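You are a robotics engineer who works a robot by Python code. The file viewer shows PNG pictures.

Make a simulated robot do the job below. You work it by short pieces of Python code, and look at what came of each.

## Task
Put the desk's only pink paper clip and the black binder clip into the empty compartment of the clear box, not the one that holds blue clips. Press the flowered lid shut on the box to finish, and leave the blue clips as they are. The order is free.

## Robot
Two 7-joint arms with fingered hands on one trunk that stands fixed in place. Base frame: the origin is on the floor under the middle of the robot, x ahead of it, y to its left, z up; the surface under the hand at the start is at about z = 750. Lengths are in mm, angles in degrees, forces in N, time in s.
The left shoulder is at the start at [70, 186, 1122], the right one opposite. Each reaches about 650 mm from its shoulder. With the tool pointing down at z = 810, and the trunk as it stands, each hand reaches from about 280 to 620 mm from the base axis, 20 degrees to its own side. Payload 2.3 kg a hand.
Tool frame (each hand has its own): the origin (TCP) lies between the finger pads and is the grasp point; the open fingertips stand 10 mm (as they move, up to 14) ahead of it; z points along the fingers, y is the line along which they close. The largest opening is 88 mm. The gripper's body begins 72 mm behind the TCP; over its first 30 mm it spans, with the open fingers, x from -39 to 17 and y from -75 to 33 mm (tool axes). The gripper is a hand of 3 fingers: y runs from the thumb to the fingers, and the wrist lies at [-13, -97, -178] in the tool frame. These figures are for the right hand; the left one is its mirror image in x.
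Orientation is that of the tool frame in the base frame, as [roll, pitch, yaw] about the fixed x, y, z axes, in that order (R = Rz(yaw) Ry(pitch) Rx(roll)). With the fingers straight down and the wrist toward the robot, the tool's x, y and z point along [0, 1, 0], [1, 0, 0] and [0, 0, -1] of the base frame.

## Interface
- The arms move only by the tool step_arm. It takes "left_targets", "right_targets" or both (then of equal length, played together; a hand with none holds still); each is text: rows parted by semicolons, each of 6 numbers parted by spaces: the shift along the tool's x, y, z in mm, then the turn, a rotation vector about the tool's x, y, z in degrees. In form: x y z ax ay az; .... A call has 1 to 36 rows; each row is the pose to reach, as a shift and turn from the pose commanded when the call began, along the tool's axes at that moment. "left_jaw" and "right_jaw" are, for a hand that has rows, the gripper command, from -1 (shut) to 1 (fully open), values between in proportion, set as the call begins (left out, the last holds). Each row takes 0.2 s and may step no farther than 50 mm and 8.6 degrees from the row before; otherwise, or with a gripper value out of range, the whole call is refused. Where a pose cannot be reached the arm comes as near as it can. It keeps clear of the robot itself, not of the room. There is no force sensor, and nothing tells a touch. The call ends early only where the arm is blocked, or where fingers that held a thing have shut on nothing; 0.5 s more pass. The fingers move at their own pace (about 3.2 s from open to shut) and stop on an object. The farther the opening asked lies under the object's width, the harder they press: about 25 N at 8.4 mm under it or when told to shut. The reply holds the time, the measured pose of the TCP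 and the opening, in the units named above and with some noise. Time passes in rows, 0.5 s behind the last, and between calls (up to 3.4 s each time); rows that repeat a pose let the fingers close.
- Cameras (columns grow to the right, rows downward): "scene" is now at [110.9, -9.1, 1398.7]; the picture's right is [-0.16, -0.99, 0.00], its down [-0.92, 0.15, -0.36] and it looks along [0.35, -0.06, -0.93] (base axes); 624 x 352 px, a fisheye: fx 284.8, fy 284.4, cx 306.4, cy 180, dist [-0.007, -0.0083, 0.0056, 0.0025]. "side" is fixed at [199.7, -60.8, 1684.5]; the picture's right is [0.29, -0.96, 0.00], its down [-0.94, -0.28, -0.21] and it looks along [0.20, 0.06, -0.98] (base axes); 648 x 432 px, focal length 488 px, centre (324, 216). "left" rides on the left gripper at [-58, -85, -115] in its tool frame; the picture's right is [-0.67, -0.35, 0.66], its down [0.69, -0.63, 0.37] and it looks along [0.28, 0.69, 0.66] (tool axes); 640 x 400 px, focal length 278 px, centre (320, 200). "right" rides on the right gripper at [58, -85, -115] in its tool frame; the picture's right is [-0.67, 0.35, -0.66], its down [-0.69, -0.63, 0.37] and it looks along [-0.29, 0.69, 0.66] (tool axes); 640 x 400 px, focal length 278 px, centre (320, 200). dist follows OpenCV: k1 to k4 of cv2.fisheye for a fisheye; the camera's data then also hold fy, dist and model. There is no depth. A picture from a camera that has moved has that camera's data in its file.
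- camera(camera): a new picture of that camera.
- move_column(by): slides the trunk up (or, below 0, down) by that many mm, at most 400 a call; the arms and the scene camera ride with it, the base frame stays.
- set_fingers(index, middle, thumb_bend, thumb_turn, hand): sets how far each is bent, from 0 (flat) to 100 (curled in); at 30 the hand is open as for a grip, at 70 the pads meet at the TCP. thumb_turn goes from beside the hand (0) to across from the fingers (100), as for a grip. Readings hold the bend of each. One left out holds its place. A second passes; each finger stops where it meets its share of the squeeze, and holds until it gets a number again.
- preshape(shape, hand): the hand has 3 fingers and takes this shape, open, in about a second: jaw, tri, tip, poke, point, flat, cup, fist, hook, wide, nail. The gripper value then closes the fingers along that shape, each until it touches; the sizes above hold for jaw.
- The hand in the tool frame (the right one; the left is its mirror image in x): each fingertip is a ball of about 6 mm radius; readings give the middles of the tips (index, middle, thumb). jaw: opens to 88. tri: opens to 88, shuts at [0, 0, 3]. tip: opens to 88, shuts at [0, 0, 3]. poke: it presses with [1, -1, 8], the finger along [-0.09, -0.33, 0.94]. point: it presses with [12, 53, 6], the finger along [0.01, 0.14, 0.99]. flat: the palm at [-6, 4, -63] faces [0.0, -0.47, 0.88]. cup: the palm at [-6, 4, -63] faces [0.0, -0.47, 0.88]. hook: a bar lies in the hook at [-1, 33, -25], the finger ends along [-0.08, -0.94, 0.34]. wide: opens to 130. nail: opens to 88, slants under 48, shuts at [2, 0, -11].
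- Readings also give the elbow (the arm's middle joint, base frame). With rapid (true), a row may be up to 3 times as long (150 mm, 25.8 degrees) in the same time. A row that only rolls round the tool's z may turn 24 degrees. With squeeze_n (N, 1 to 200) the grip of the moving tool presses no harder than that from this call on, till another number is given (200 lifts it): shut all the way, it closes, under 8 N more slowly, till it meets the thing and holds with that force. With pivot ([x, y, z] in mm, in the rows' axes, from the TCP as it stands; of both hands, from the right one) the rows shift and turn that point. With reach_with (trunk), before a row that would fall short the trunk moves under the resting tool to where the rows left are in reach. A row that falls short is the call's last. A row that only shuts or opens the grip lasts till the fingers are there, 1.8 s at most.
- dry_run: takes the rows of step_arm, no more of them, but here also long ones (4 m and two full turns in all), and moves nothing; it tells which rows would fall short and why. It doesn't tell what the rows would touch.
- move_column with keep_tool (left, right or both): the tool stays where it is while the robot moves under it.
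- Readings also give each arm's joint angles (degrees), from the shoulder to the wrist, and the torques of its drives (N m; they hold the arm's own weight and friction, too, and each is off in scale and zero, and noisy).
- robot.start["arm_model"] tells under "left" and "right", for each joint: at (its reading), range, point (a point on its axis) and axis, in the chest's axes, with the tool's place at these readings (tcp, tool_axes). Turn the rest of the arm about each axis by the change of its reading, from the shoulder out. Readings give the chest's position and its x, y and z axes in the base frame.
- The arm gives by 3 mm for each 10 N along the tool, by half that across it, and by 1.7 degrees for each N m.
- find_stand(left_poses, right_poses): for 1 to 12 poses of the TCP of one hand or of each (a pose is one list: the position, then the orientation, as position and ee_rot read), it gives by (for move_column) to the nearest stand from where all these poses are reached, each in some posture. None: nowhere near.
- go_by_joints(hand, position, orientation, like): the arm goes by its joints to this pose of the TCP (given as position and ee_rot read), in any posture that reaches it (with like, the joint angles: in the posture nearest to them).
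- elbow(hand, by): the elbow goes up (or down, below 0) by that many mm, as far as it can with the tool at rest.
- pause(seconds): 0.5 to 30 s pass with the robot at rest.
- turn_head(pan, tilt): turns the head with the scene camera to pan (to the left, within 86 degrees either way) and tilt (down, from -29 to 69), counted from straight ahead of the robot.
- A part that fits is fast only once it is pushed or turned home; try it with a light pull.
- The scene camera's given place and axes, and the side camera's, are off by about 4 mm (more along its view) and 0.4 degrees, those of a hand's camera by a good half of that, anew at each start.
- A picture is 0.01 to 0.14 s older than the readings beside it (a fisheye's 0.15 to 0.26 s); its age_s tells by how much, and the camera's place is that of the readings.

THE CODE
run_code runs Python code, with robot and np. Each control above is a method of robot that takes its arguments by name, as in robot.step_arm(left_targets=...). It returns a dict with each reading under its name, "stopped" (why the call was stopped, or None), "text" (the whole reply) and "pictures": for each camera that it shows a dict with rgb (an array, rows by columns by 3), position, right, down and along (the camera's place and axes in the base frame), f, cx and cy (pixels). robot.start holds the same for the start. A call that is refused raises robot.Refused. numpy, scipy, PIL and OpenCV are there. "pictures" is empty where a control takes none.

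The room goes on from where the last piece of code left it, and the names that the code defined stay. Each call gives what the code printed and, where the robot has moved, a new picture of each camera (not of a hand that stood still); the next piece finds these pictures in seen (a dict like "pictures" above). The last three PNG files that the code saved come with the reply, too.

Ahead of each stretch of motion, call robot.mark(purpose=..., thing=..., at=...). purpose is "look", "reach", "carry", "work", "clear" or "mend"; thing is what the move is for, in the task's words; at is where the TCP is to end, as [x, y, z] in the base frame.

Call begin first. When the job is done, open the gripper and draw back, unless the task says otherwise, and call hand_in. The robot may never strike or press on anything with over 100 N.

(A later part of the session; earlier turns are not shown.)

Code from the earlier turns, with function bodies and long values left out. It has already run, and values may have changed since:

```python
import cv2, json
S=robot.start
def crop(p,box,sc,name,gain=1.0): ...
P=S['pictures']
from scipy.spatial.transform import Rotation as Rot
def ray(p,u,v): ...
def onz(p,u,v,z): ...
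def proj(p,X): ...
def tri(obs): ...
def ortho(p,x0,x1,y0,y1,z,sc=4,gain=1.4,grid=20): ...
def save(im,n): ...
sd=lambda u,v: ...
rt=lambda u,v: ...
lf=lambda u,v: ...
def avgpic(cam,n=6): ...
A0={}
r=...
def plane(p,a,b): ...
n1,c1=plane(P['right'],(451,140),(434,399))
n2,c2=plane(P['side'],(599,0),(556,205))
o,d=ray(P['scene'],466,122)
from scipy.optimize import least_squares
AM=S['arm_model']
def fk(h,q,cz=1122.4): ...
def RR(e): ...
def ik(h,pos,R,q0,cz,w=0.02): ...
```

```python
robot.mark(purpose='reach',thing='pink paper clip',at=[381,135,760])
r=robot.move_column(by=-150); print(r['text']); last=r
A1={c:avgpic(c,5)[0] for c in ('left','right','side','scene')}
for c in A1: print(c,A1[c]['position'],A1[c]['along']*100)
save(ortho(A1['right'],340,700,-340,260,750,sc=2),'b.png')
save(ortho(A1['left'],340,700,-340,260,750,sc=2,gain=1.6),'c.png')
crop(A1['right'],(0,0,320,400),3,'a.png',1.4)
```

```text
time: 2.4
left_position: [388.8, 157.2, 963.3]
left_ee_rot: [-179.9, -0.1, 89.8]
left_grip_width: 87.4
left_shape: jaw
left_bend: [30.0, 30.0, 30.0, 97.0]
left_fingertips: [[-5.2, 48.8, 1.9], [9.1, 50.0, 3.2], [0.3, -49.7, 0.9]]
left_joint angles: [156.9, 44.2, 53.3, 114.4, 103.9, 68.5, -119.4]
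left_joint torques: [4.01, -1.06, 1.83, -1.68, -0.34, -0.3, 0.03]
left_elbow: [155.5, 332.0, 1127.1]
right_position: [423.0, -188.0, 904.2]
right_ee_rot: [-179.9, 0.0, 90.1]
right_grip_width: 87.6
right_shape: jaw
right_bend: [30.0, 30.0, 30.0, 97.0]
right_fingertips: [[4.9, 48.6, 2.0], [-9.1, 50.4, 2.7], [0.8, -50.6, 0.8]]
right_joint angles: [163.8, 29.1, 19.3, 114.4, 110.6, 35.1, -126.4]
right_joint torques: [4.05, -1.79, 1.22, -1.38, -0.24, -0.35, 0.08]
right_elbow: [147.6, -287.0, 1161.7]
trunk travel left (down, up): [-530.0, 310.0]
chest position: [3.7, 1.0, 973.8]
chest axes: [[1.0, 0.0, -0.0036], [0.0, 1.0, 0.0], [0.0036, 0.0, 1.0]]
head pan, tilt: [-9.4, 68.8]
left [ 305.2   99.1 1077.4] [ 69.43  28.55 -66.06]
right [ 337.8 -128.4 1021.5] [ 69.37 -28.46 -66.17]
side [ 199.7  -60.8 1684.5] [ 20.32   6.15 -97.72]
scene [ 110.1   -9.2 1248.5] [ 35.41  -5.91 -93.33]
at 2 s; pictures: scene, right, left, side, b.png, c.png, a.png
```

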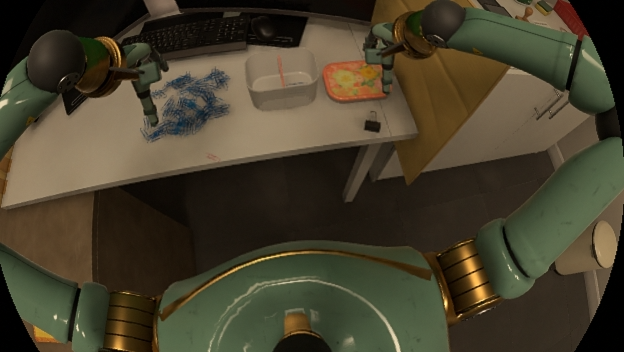

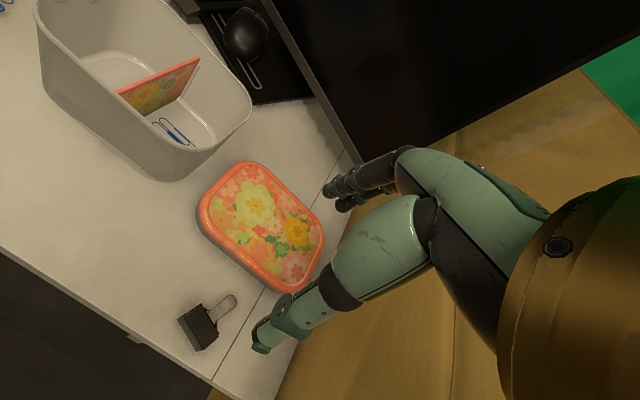

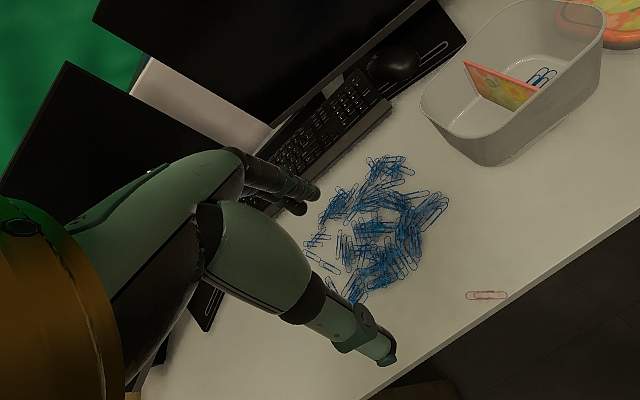

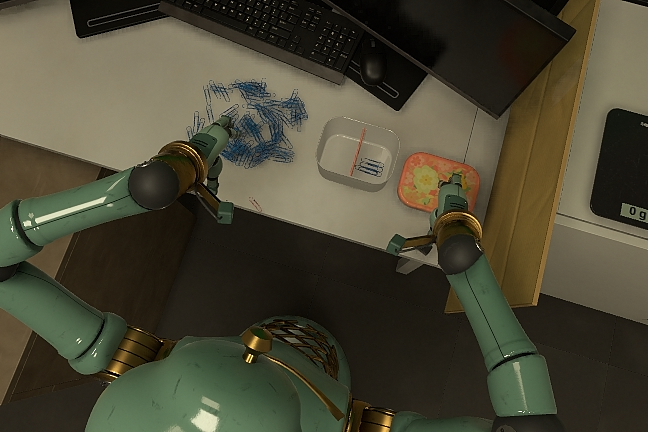

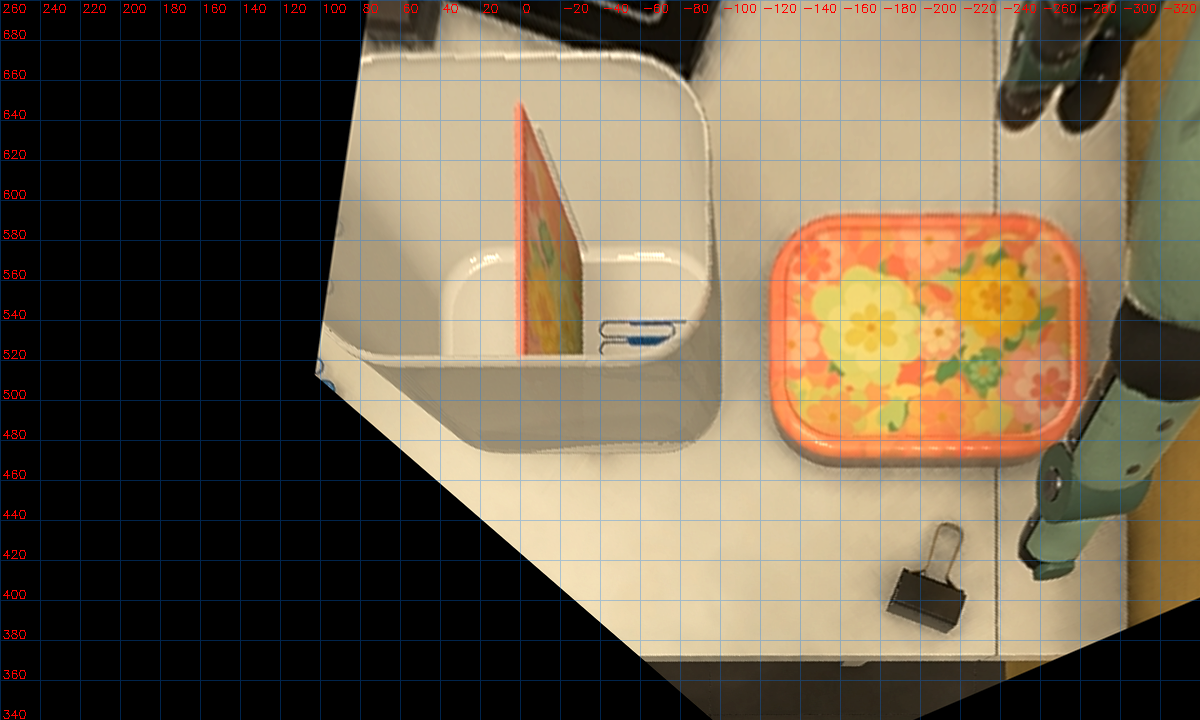

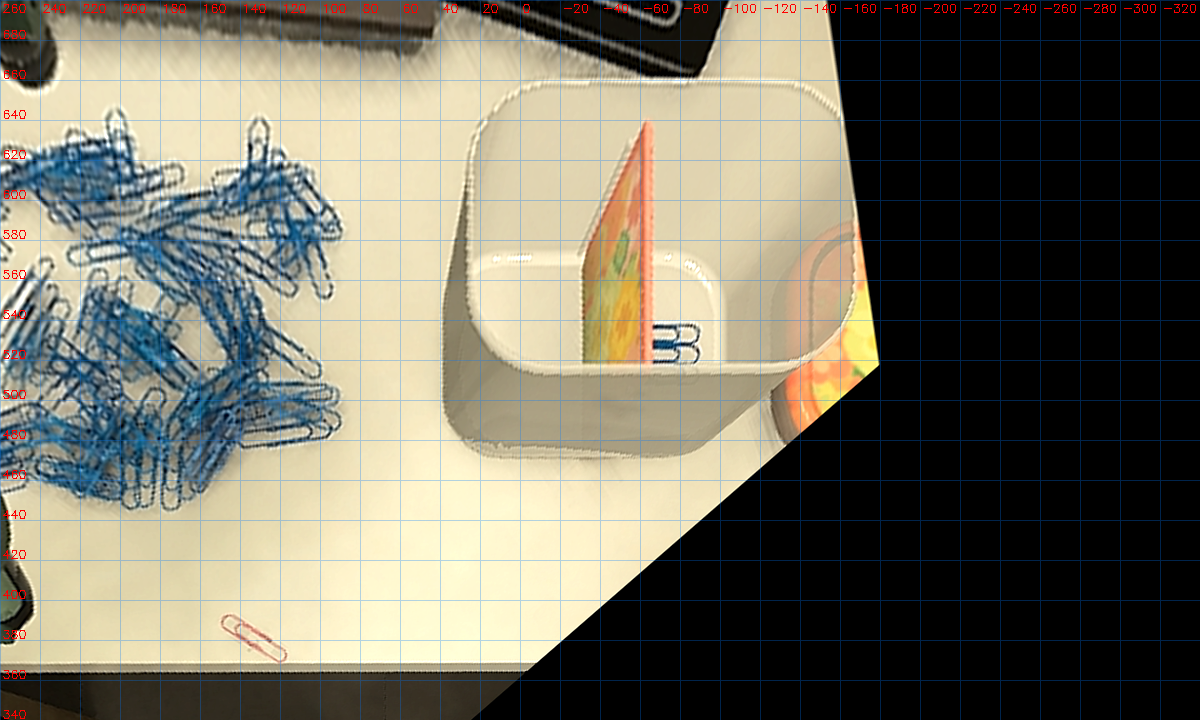

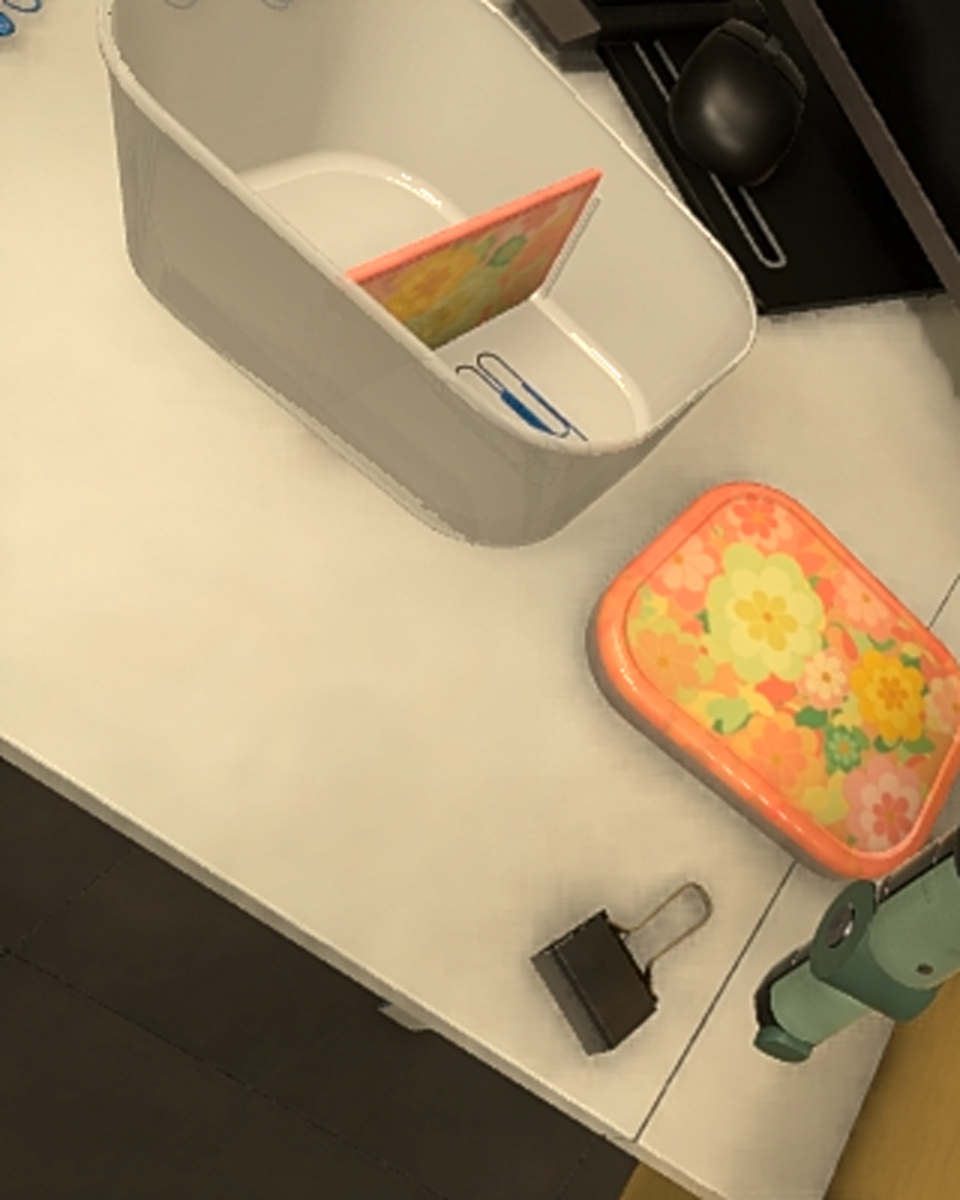

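```python
from scipy.spatial.transform import Slerp
CMD={'left':[np.array([389.8,158.0,962.6]),RR([180,0,89.9])],'right':[np.array([423.9,-186.7,905.2]),RR([180,0,90.1])]}
LOG=[]
def rows_from(h,poses):
    p0,R0=CMD[h]
    return '; '.join(' '.join('%.3f'%v for v in np.r_[R0.T@(p-p0),np.degrees(Rot.from_matrix(R0.T@R).as_rotvec())]) for p,R in poses)
def path(h,pos,e=None,n=10,via=None,rot_end=1.0,rot_start=0.0,ease=True):
    p0,R0=CMD[h]; R1=R0 if e is None else (RR(e) if np.ndim(e)==1 else e)
    ctrl=np.array([p0]+([np.array(v,float) for v in via] if via else [])+[np.array(pos,float)])
    sl=Slerp([0,1],Rot.from_matrix([R0,R1])); out=[]
    sm=(lambda t:0.3*t+0.7*(3*t*t-2*t**3)) if ease else (lambda t:t)
    for i in range(1,n+1):
        t=i/n; s=sm(t); c=ctrl.copy()
        while len(c)>1: c=c[:-1]*(1-s)+c[1:]*s
        tr=float(np.clip((t-rot_start)/(rot_end-rot_start),0,1))
        out.append((c[0],sl(float(np.clip(sm(tr),0,1))).as_matrix()))
    return out
def show(r,h):
    print('stopped',r['stopped'],'t',r.get('time'))
    print(' cmd',CMD[h][0],Rot.from_matrix(CMD[h][1]).as_euler('xyz',degrees=True))
    for k in ('position','ee_rot','grip_width','bend','fingertips','joint angles','joint torques','elbow'): print('  ',k,r[h+'_'+k])
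    print('   chest',r['chest position'])
def go(h,poses,jaw=None,**kw):
    global last
    a={h+'_targets':rows_from(h,poses)}
    if jaw is not None: a[h+'_jaw']=jaw
    r=robot.step_arm(**a,**kw); last=r
    CMD[h]=[poses[-1][0].copy(),poses[-1][1].copy()]
    log(r); show(r,h)
    if r['stopped']: print(r['text'])
    return r
def log(r):
    LOG.append({'cmd':{k:[v[0].copy(),v[1].copy()] for k,v in CMD.items()},'r':r})
log(last)
r=robot.preshape(shape='nail',hand='left'); log(r); show(r,'left')
ps=path('left',[381,133,790],[180,0,57.8],n=12,rot_end=0.85)
print(robot.dry_run(left_targets=rows_from('left',ps))['text'])
r=go('left',ps,jaw=19/44-1)
print(r['pictures'].keys())
A2={'left':avgpic('left',5)[0]}
print(A2['left']['position'])
save(ortho(A2['left'],350,450,70,190,750,sc=8,gain=1.6,grid=10),'c.png')
crop(A2['left'],(260,170,440,330),6,'a.png',1.7)
```

```text
stopped None t 3.2
 cmd [389.8 158.  962.6] [180.    0.   89.9]
   position [389.1, 157.6, 963.1]
   ee_rot [-179.9, -0.1, 89.9]
   grip_width 87.3
   bend [30.0, 91.0, 30.0, 97.0]
   fingertips [[-1.6, 48.3, 1.6], [7.7, -1.9, -37.5], [0.3, -49.7, 0.9]]
   joint angles [156.8, 44.3, 53.3, 114.3, 103.9, 68.5, -119.4]
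   joint torques [4.29, -1.67, 2.11, -2.02, -0.28, -0.22, 0.0]
   elbow [151.8, 332.4, 1129.0]
   chest [3.9, 1.1, 973.9]
every row is in reach
left fingertips at the last pose, as now bent (base frame): [[421.0, 106.0, 788.0], [383.0, 141.0, 827.0], [338.0, 159.0, 789.0]]
stopped None t 6.2
 cmd [381. 133. 790.] [180.    0.   57.8]
   position [382.0, 133.4, 790.9]
   ee_rot [-179.7, 0.0, 58.0]
   grip_width 18.1
   bend [71.0, 93.0, 50.0, 100.0]
   fingertips [[-1.8, 14.5, -10.6], [6.5, -3.1, -39.7], [-2.1, -15.8, -11.5]]
   joint angles [129.4, 52.7, 42.5, 128.6, 68.2, 37.2, -127.2]
   joint torques [5.74, -0.92, 2.72, -0.84, -0.05, -0.25, -0.03]
   elbow [196.8, 359.0, 1054.9]
   chest [4.2, 1.2, 973.9]
dict_keys([])
[279.4 129.  904.9]
at 6 s; pictures: scene, left, side, c.png, a.png
```

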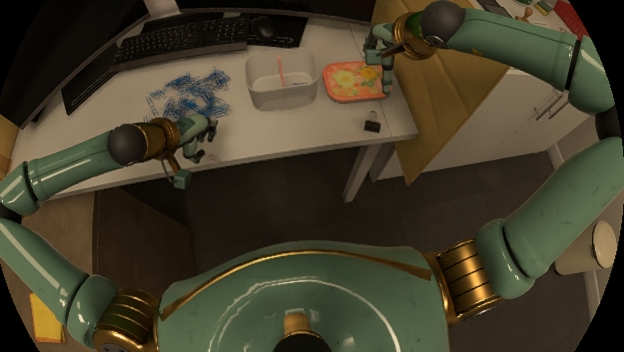

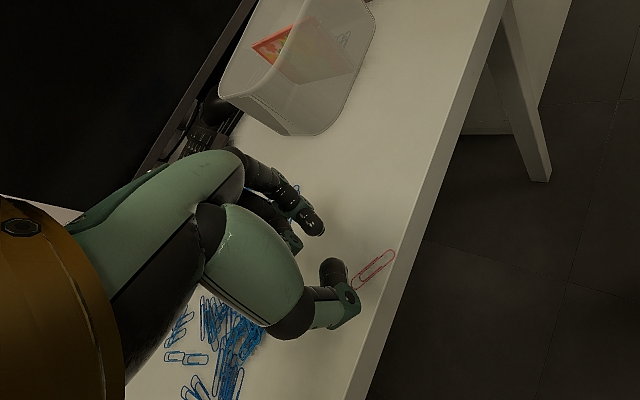

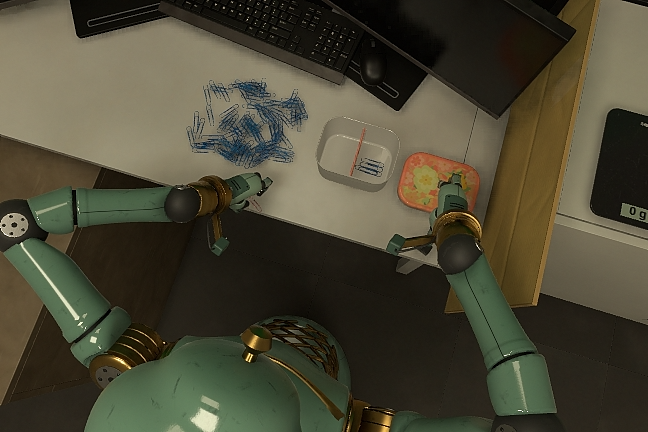

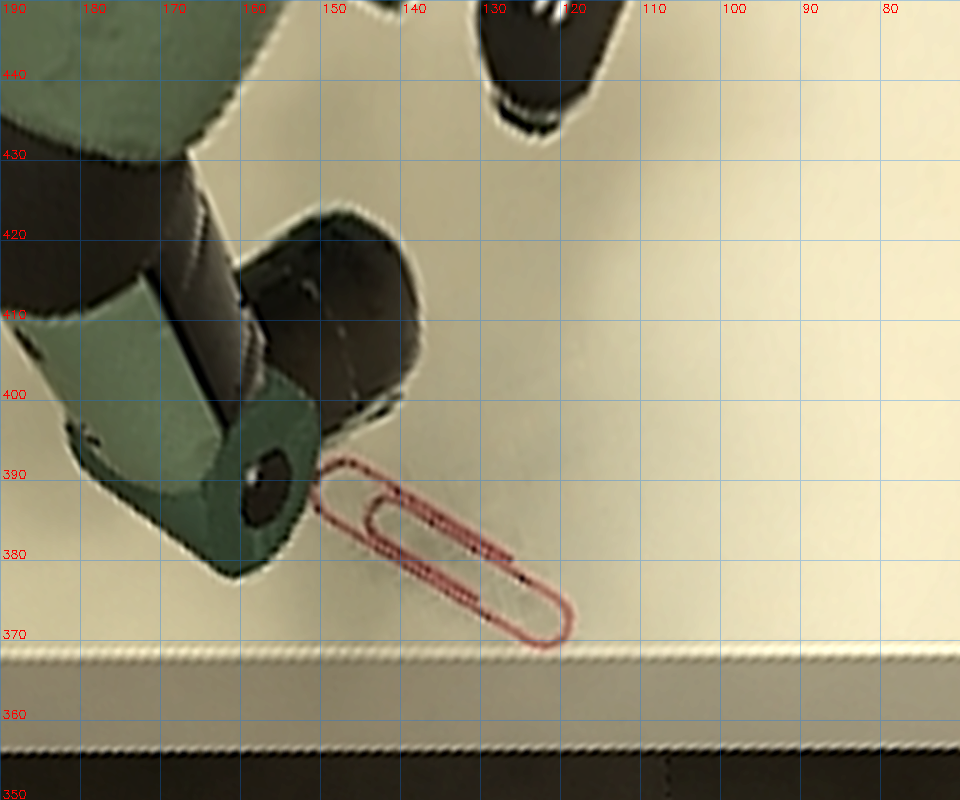

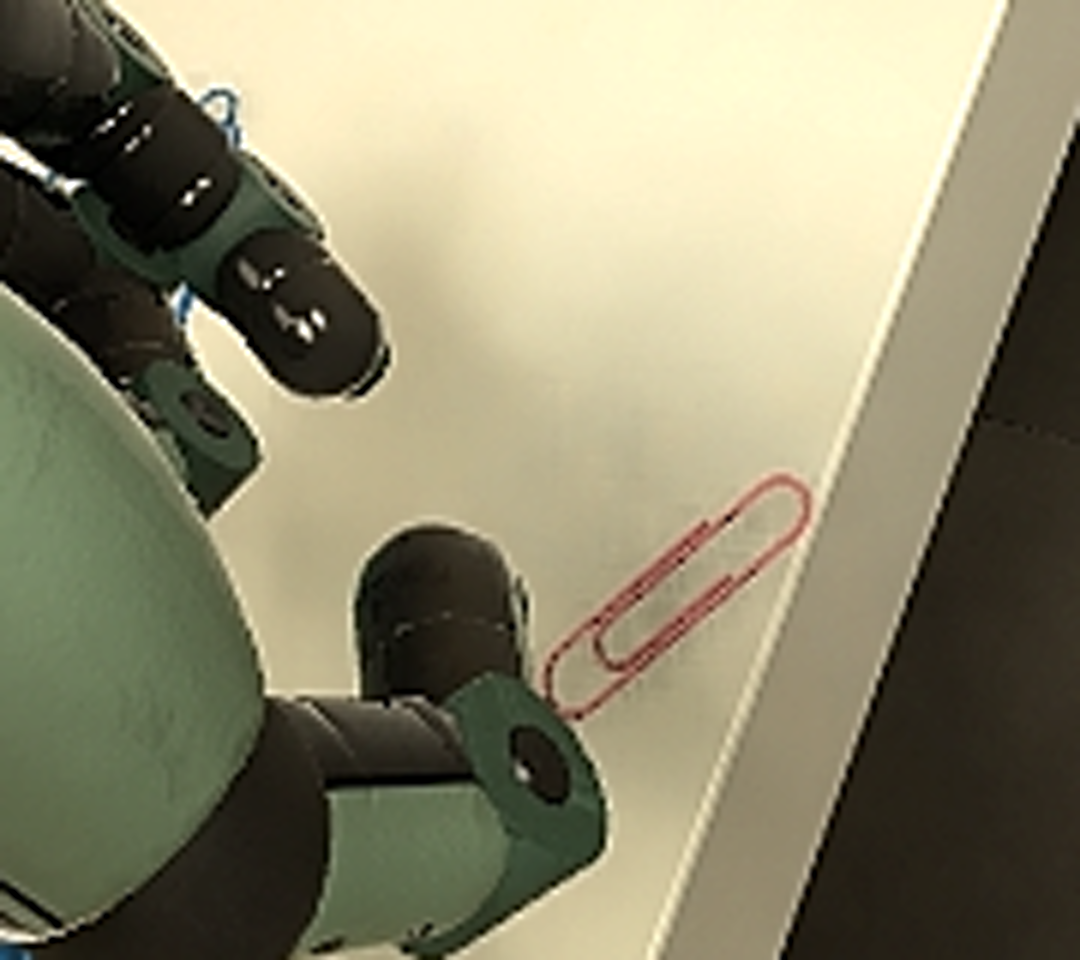

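```python
def camR(p): return np.stack([p['right'],p['down'],p['along']],1)
MNT={}
for h in ('left','right'):
    L=[(A0[h],S),(A1[h],LOG[0]['r'])]+([(A2[h],LOG[2]['r'])] if h=='left' else [])
    Rs=[];
    for p,r in L:
        R=RR(r[h+'_ee_rot']); print(h,R.T@(p['position']-r[h+'_position']),(R.T@camR(p)).T.ravel()*100)
        Rs.append(R.T@camR(p))
    MNT[h]=[np.array([-58 if h=='left' else 58,-85,-115.]),Rot.from_matrix(Rs).mean().as_matrix()]
def toolcam(h,p,pose=None,mnt=None):
    t,R=(mnt or MNT[h]); q=dict(p)
    if pose is not None: t=pose[0]+pose[1]@t; R=pose[1]@R
    q['position']=t;q['right'],q['down'],q['along']=R.T
    return q
def tipsview(h,p,tips,box,sc,name,gain=1.7,extra=None,mnt=None):
    q=toolcam(h,p,mnt=mnt)
    im=np.clip(p['rgb'][box[1]:box[3],box[0]:box[2]]*gain,0,255).astype(np.uint8)
    im=cv2.resize(im,None,fx=sc,fy=sc,interpolation=cv2.INTER_CUBIC)
    for t in tips:
        t=np.array(t);d=t-q['position'];d/=np.linalg.norm(d);a=np.cross(d,[0,0,1]);a/=np.linalg.norm(a);b=np.cross(d,a)
        th=np.linspace(0,6.283,40)[:,None]
        uv=(proj(q,t+6*(a*np.cos(th)+b*np.sin(th)))-box[:2]+.5)*sc-.5
        cv2.polylines(im,[uv.round().astype(np.int32)],True,(0,255,255),1)
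    if extra is not None:
        for e in extra:
            uv=(proj(q,e)-box[:2]+.5)*sc-.5
            cv2.polylines(im,[uv.round().astype(np.int32)],False,(0,0,255),1)
    save(im,name)
tipsview('left',A2['left'],last['left_fingertips'],(270,190,400,300),9,'a.png',2.2)
tipsview('left',A1['left'],S['left_fingertips'],(270,170,420,380),6,'b.png',2.6)
tipsview('right',A1['right'],S['right_fingertips'],(230,165,380,370),6,'c.png',2.2)
```

```text
left [ -55.75  -83.5  -114.5 ] [-67.05 -34.93  65.45  68.52 -63.01  36.55  28.48  69.35  66.18]
left [ -58.19  -83.6  -114.06] [-67.18 -34.53  65.54  68.3  -63.12  36.75  28.68  69.45  65.99]
left [ -58.1   -85.27 -113.56] [-67.02 -34.83  65.54  68.53 -62.95  36.62  28.51  69.45  66.06]
right [  60.25  -84.99 -116.6 ] [-67.12  34.78 -65.47 -68.37 -63.17  36.54 -28.64  69.28  66.18]
right [  59.75  -85.3  -117.15] [-67.02  34.79 -65.57 -68.5  -63.    36.58 -28.58  69.44  66.05]
at 6 s; pictures: a.png, b.png, c.png
```

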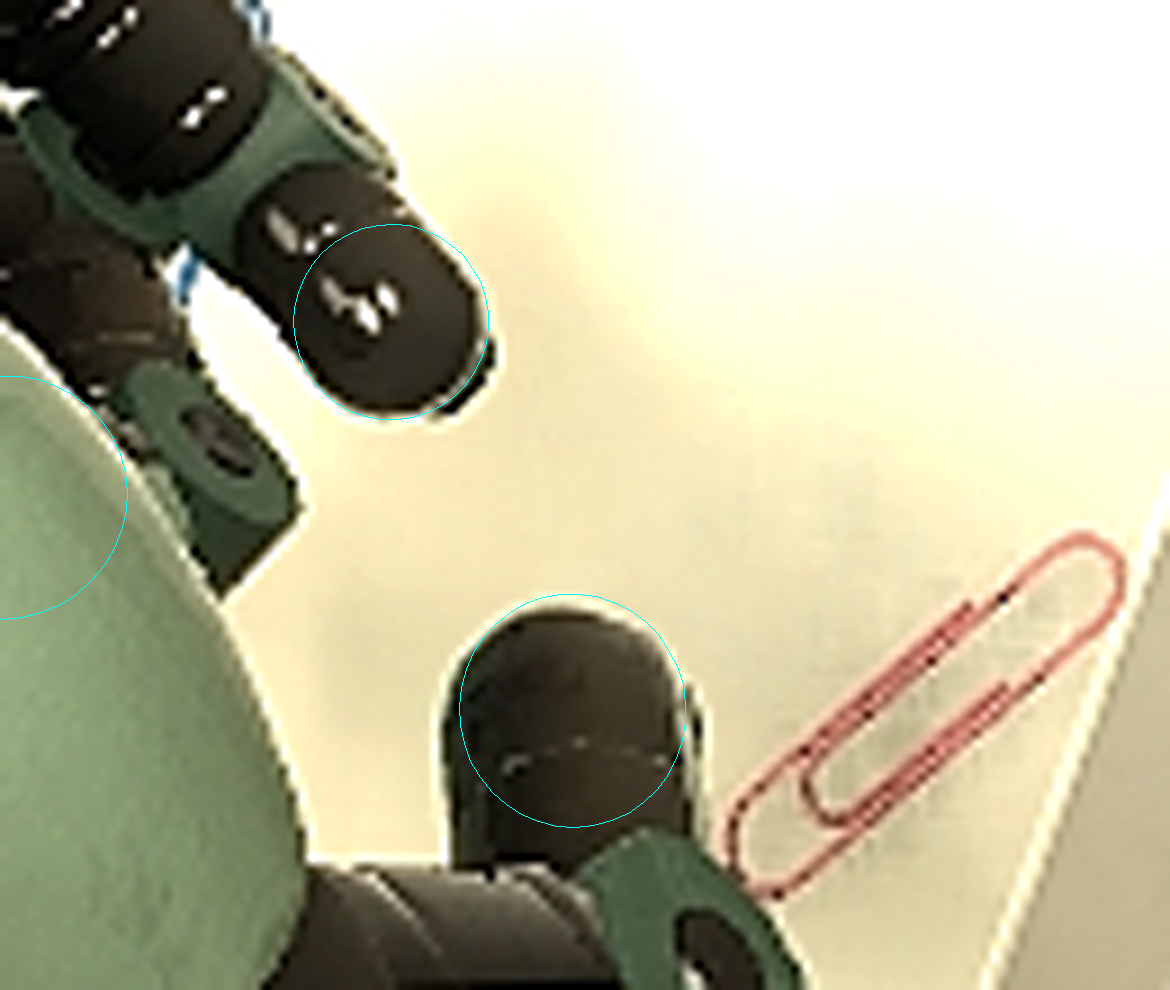

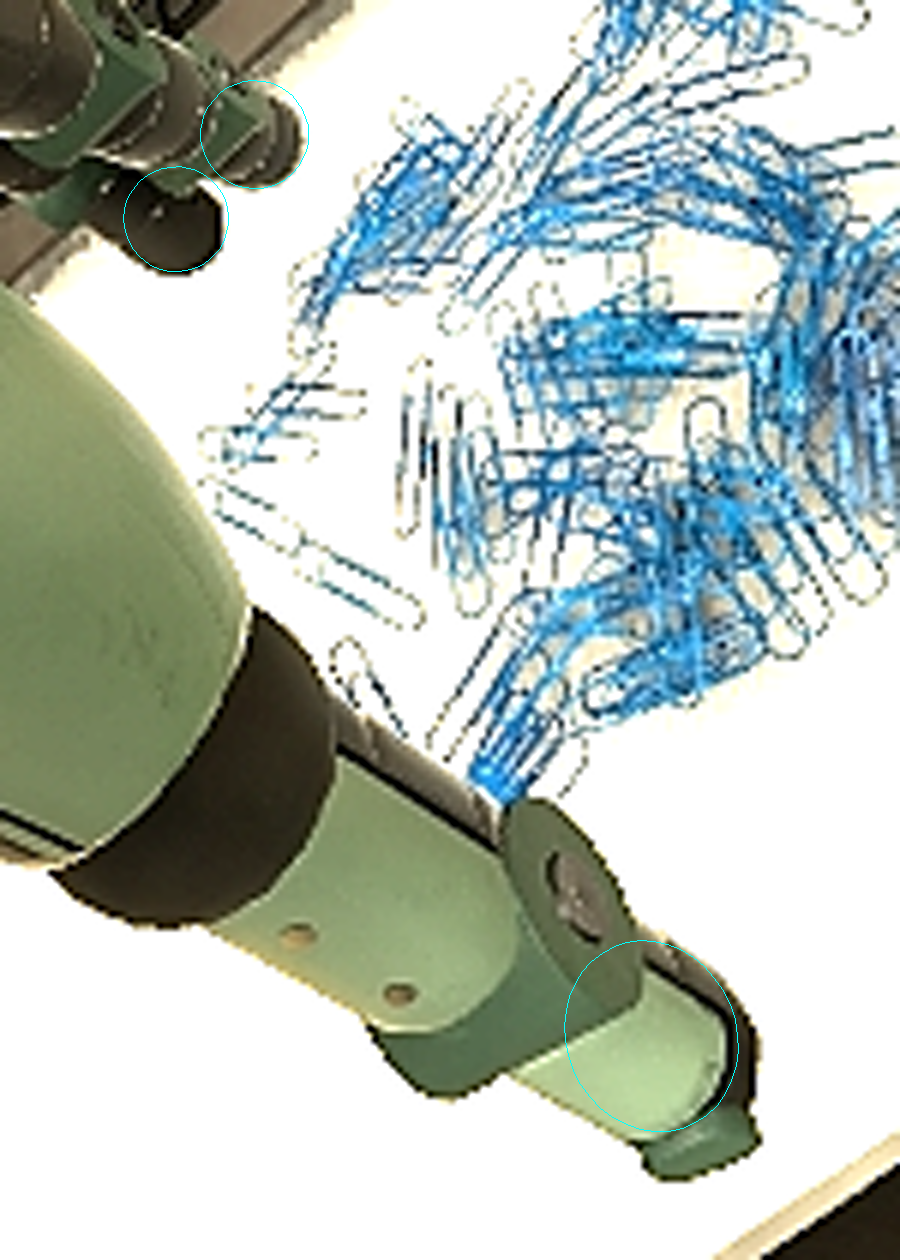

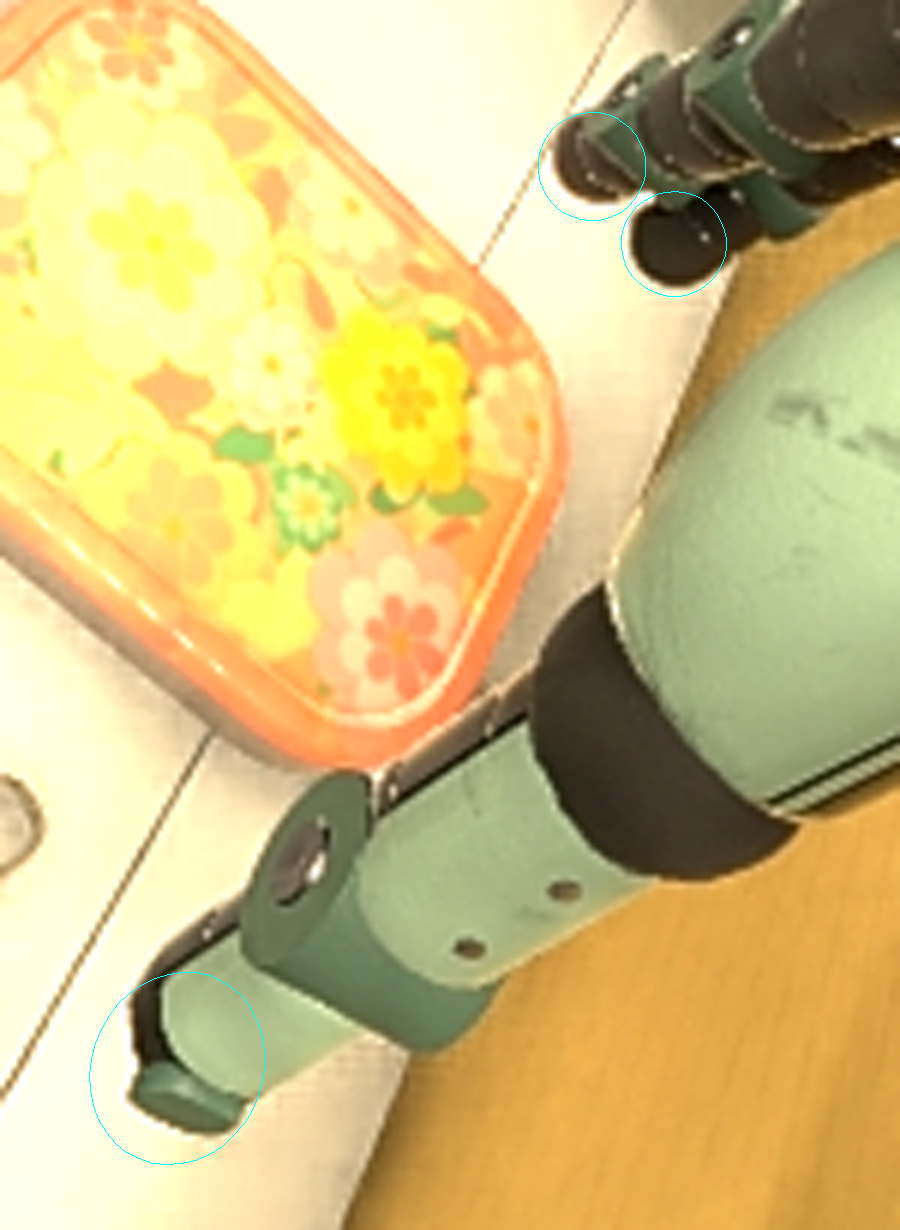

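```python
robot.mark(purpose='reach',thing='pink paper clip',at=[382,139,745])
r=go('left',path('left',[382.4,138.6,752],n=5),jaw=15/44-1)
A3={'left':avgpic('left',5)[0]}
print(A3['left']['position'],toolcam('left',A3['left'],CMD['left'])['position'])
save(ortho(toolcam('left',A3['left'],CMD['left']),350,450,70,190,750,sc=8,gain=1.6,grid=10),'c.png')
tipsview('left',A3['left'],last['left_fingertips'],(270,190,400,300),9,'a.png',2.0)
```

```text
stopped None t 8.2
 cmd [382.4 138.6 752. ] [180.    0.   57.8]
   position [382.3, 138.8, 752.6]
   ee_rot [-179.7, 0.0, 58.0]
   grip_width 14.6
   bend [72.0, 93.0, 50.0, 100.0]
   fingertips [[-2.2, 14.5, -10.0], [6.5, -3.1, -39.7], [-1.6, -13.7, -10.0]]
   joint angles [120.6, 53.3, 41.6, 127.3, 54.9, 35.0, -120.7]
   joint torques [4.97, -0.75, 2.63, -0.39, -0.16, -0.21, 0.02]
   elbow [202.6, 361.7, 1034.3]
   chest [4.2, 1.3, 973.9]
[279.3 133.7 867. ] [279.57 134.82 867.  ]
at 8 s; pictures: scene, left, side, c.png, a.png
```

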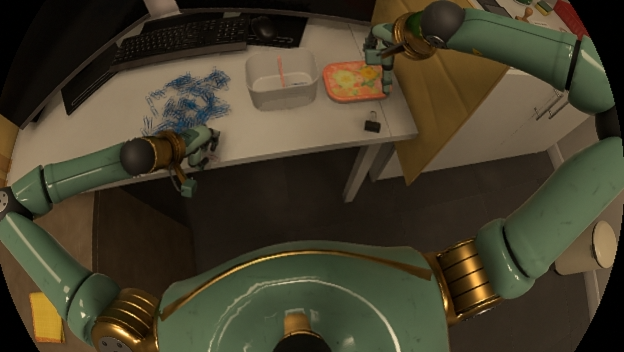

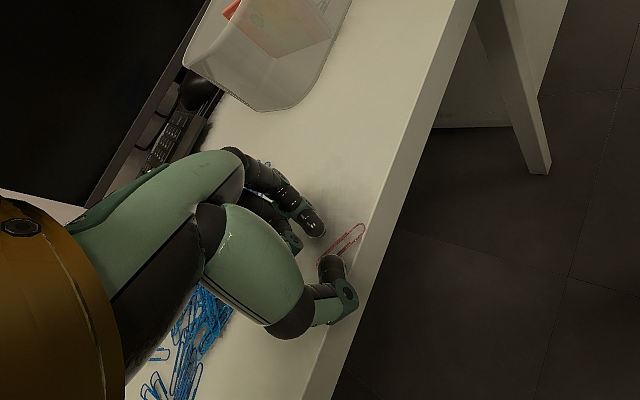

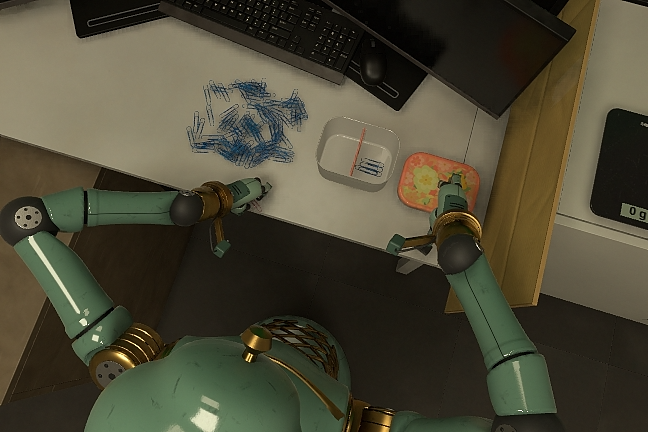

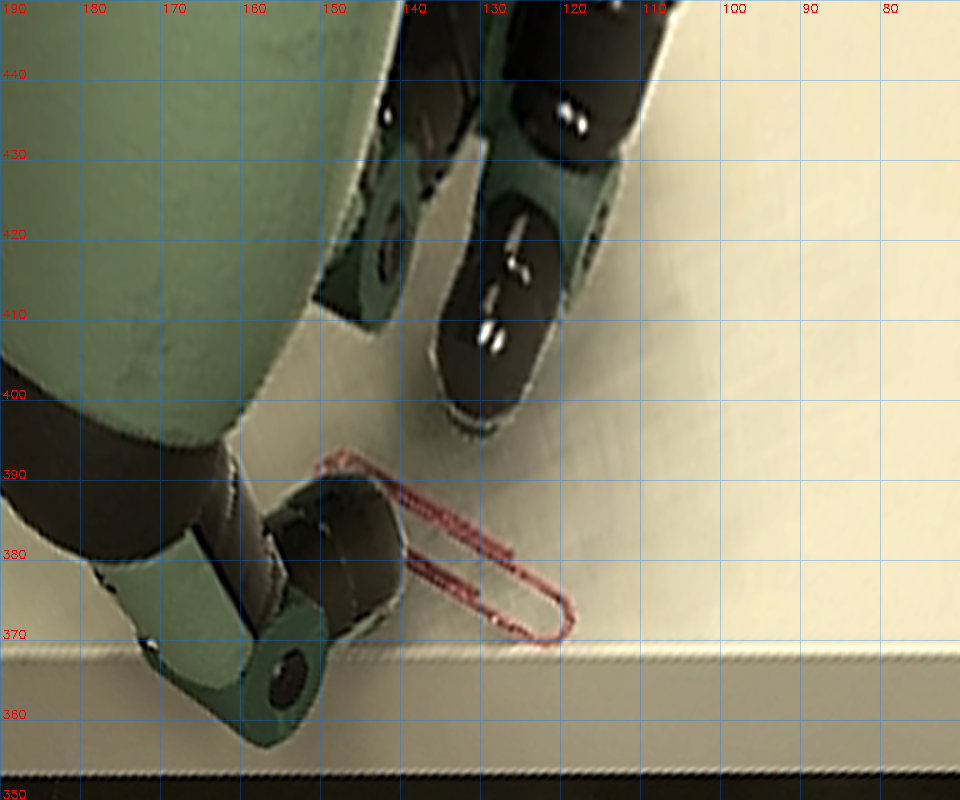

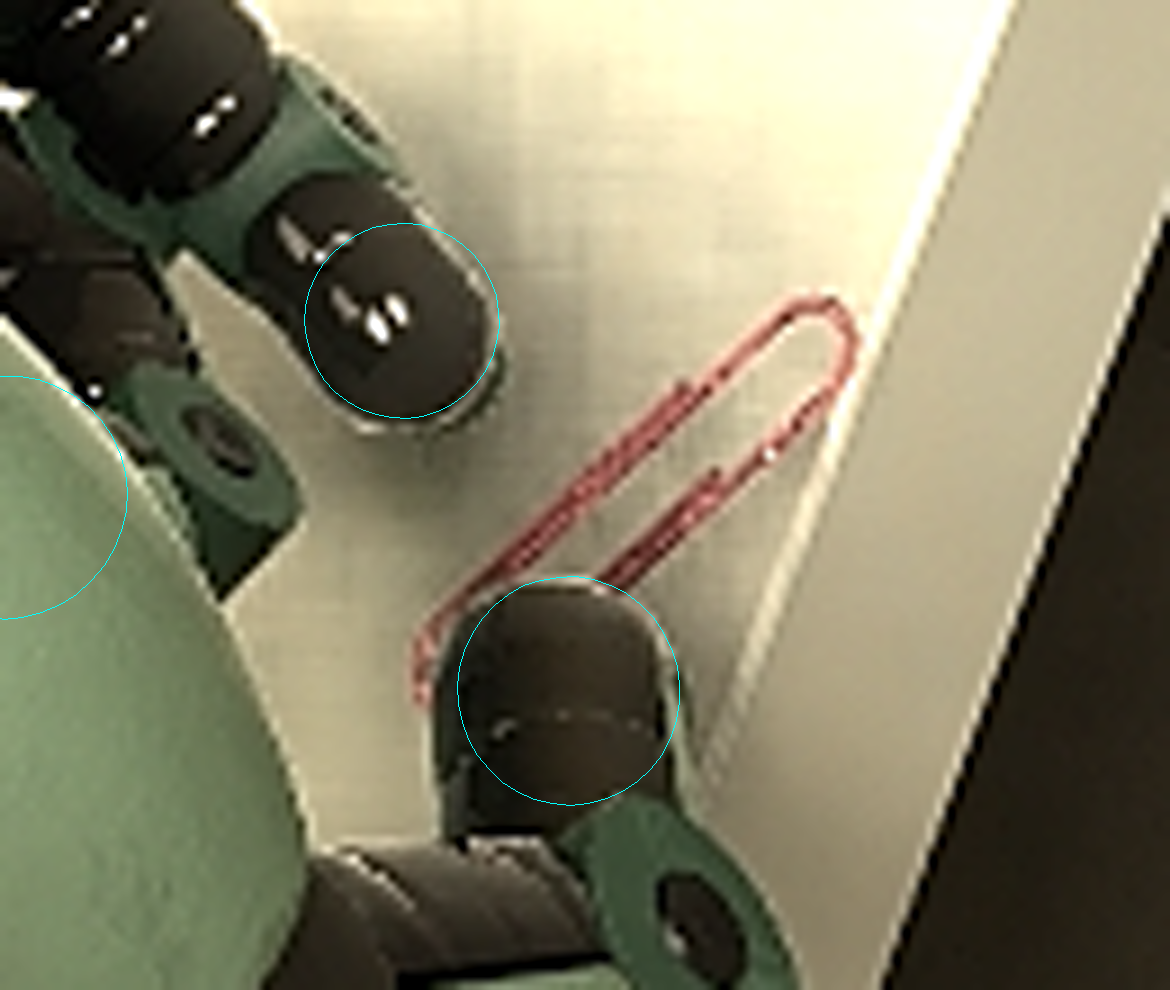

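```python
c1=toolcam('left',A1['left'],LOG[0]['cmd']['left']);c2=toolcam('left',A2['left'],LOG[2]['cmd']['left']);c3=toolcam('left',A3['left'],CMD['left'])
c0=toolcam('left',A0['left'],[LOG[0]['cmd']['left'][0]+[0,0,150],LOG[0]['cmd']['left'][1]])
ims=[ortho(c,350,560,90,400,750,sc=2.5,gain=1.6,grid=20) for c in (c0,c1,c2,c3)]
save(np.vstack([np.hstack(ims[:2]),np.hstack(ims[2:])]),'a.png')
```

```text
at 8 s; pictures: a.png
```

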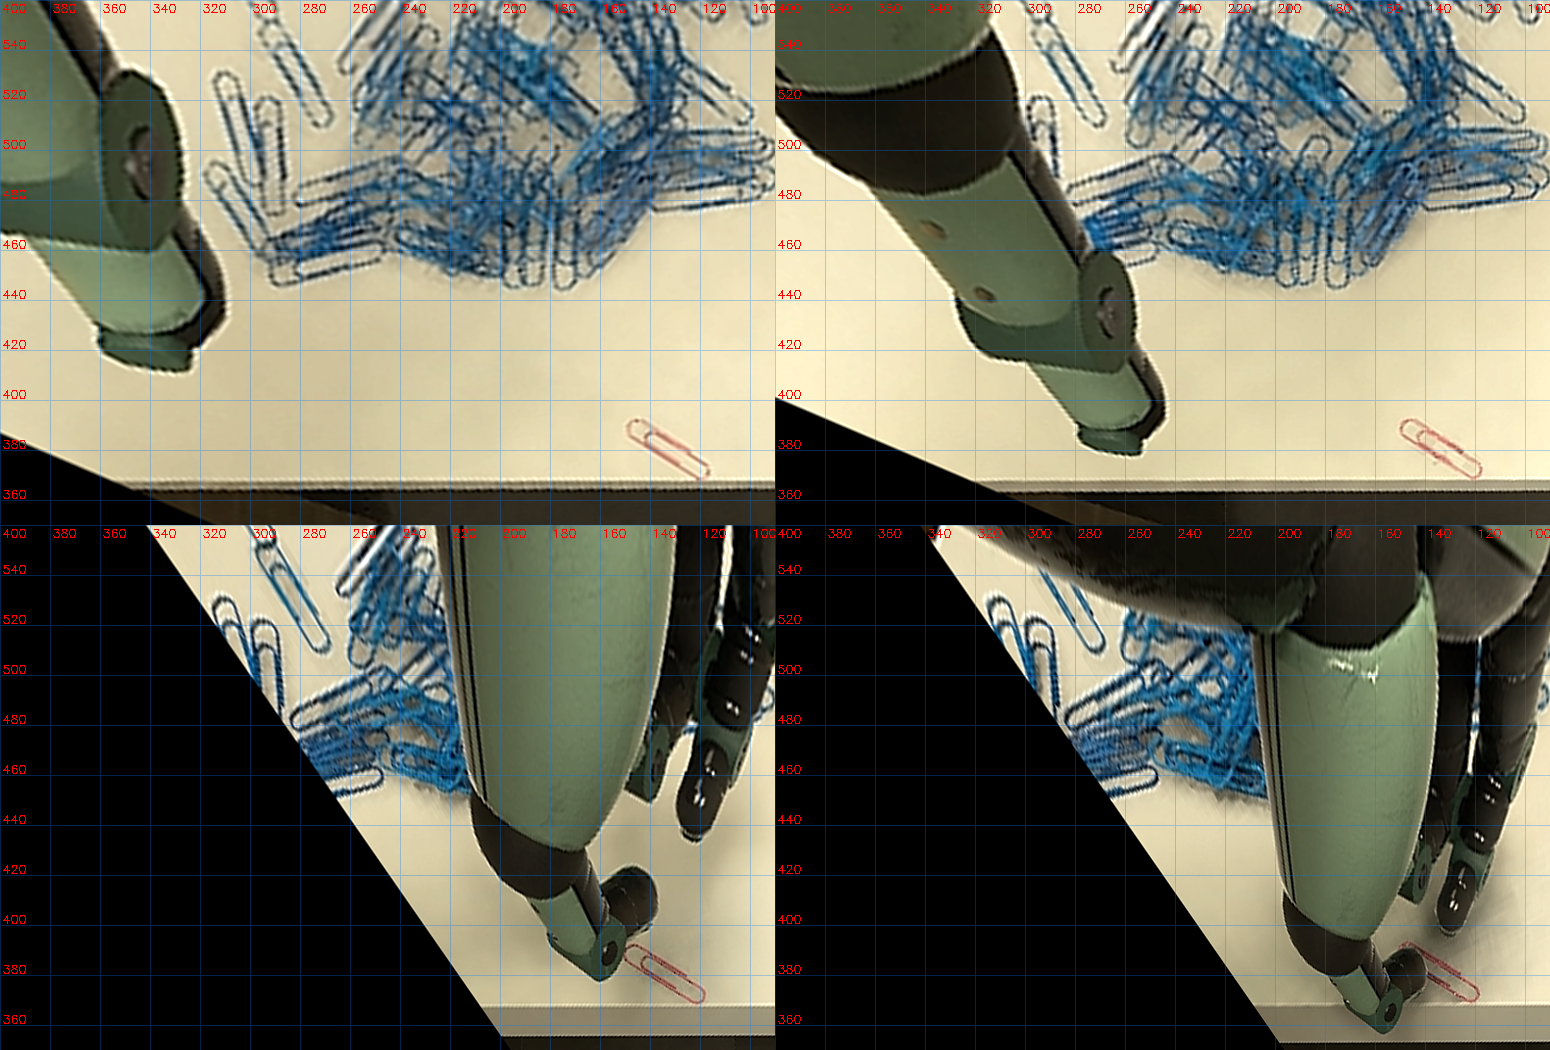

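```python
r=go('left',path('left',[383.4,137.8,744.2],n=4))
A4={'left':avgpic('left',5)[0]}
c4=toolcam('left',A4['left'],CMD['left'])
print(A4['left']['position'],c4['position'])
save(ortho(c4,350,450,70,190,750,sc=8,gain=1.6,grid=10),'c.png')
save(np.hstack([ortho(c,440,560,210,330,750,sc=5,gain=1.6,grid=10) for c in (c3,c4)]),'b.png')
tipsview('left',A4['left'],last['left_fingertips'],(270,190,400,300),9,'a.png',2.0)
```

```text
stopped None t 9.3
 cmd [383.4 137.8 744.2] [180.    0.   57.8]
   position [382.3, 137.1, 745.6]
   ee_rot [-179.8, 0.0, 58.0]
   grip_width 15.1
   bend [72.0, 93.0, 50.0, 100.0]
   fingertips [[-2.1, 13.9, -11.9], [6.5, -3.1, -39.7], [-1.6, -13.7, -10.0]]
   joint angles [118.3, 52.8, 42.1, 126.5, 52.3, 34.7, -119.1]
   joint torques [4.12, -1.58, 1.85, -0.27, 0.06, -0.17, 0.03]
   elbow [211.2, 358.6, 1030.3]
   chest [4.0, 1.2, 973.9]
[280.9 133.6 859.9] [280.57 134.02 859.2 ]
at 9 s; pictures: scene, left, side, c.png, b.png, a.png
```

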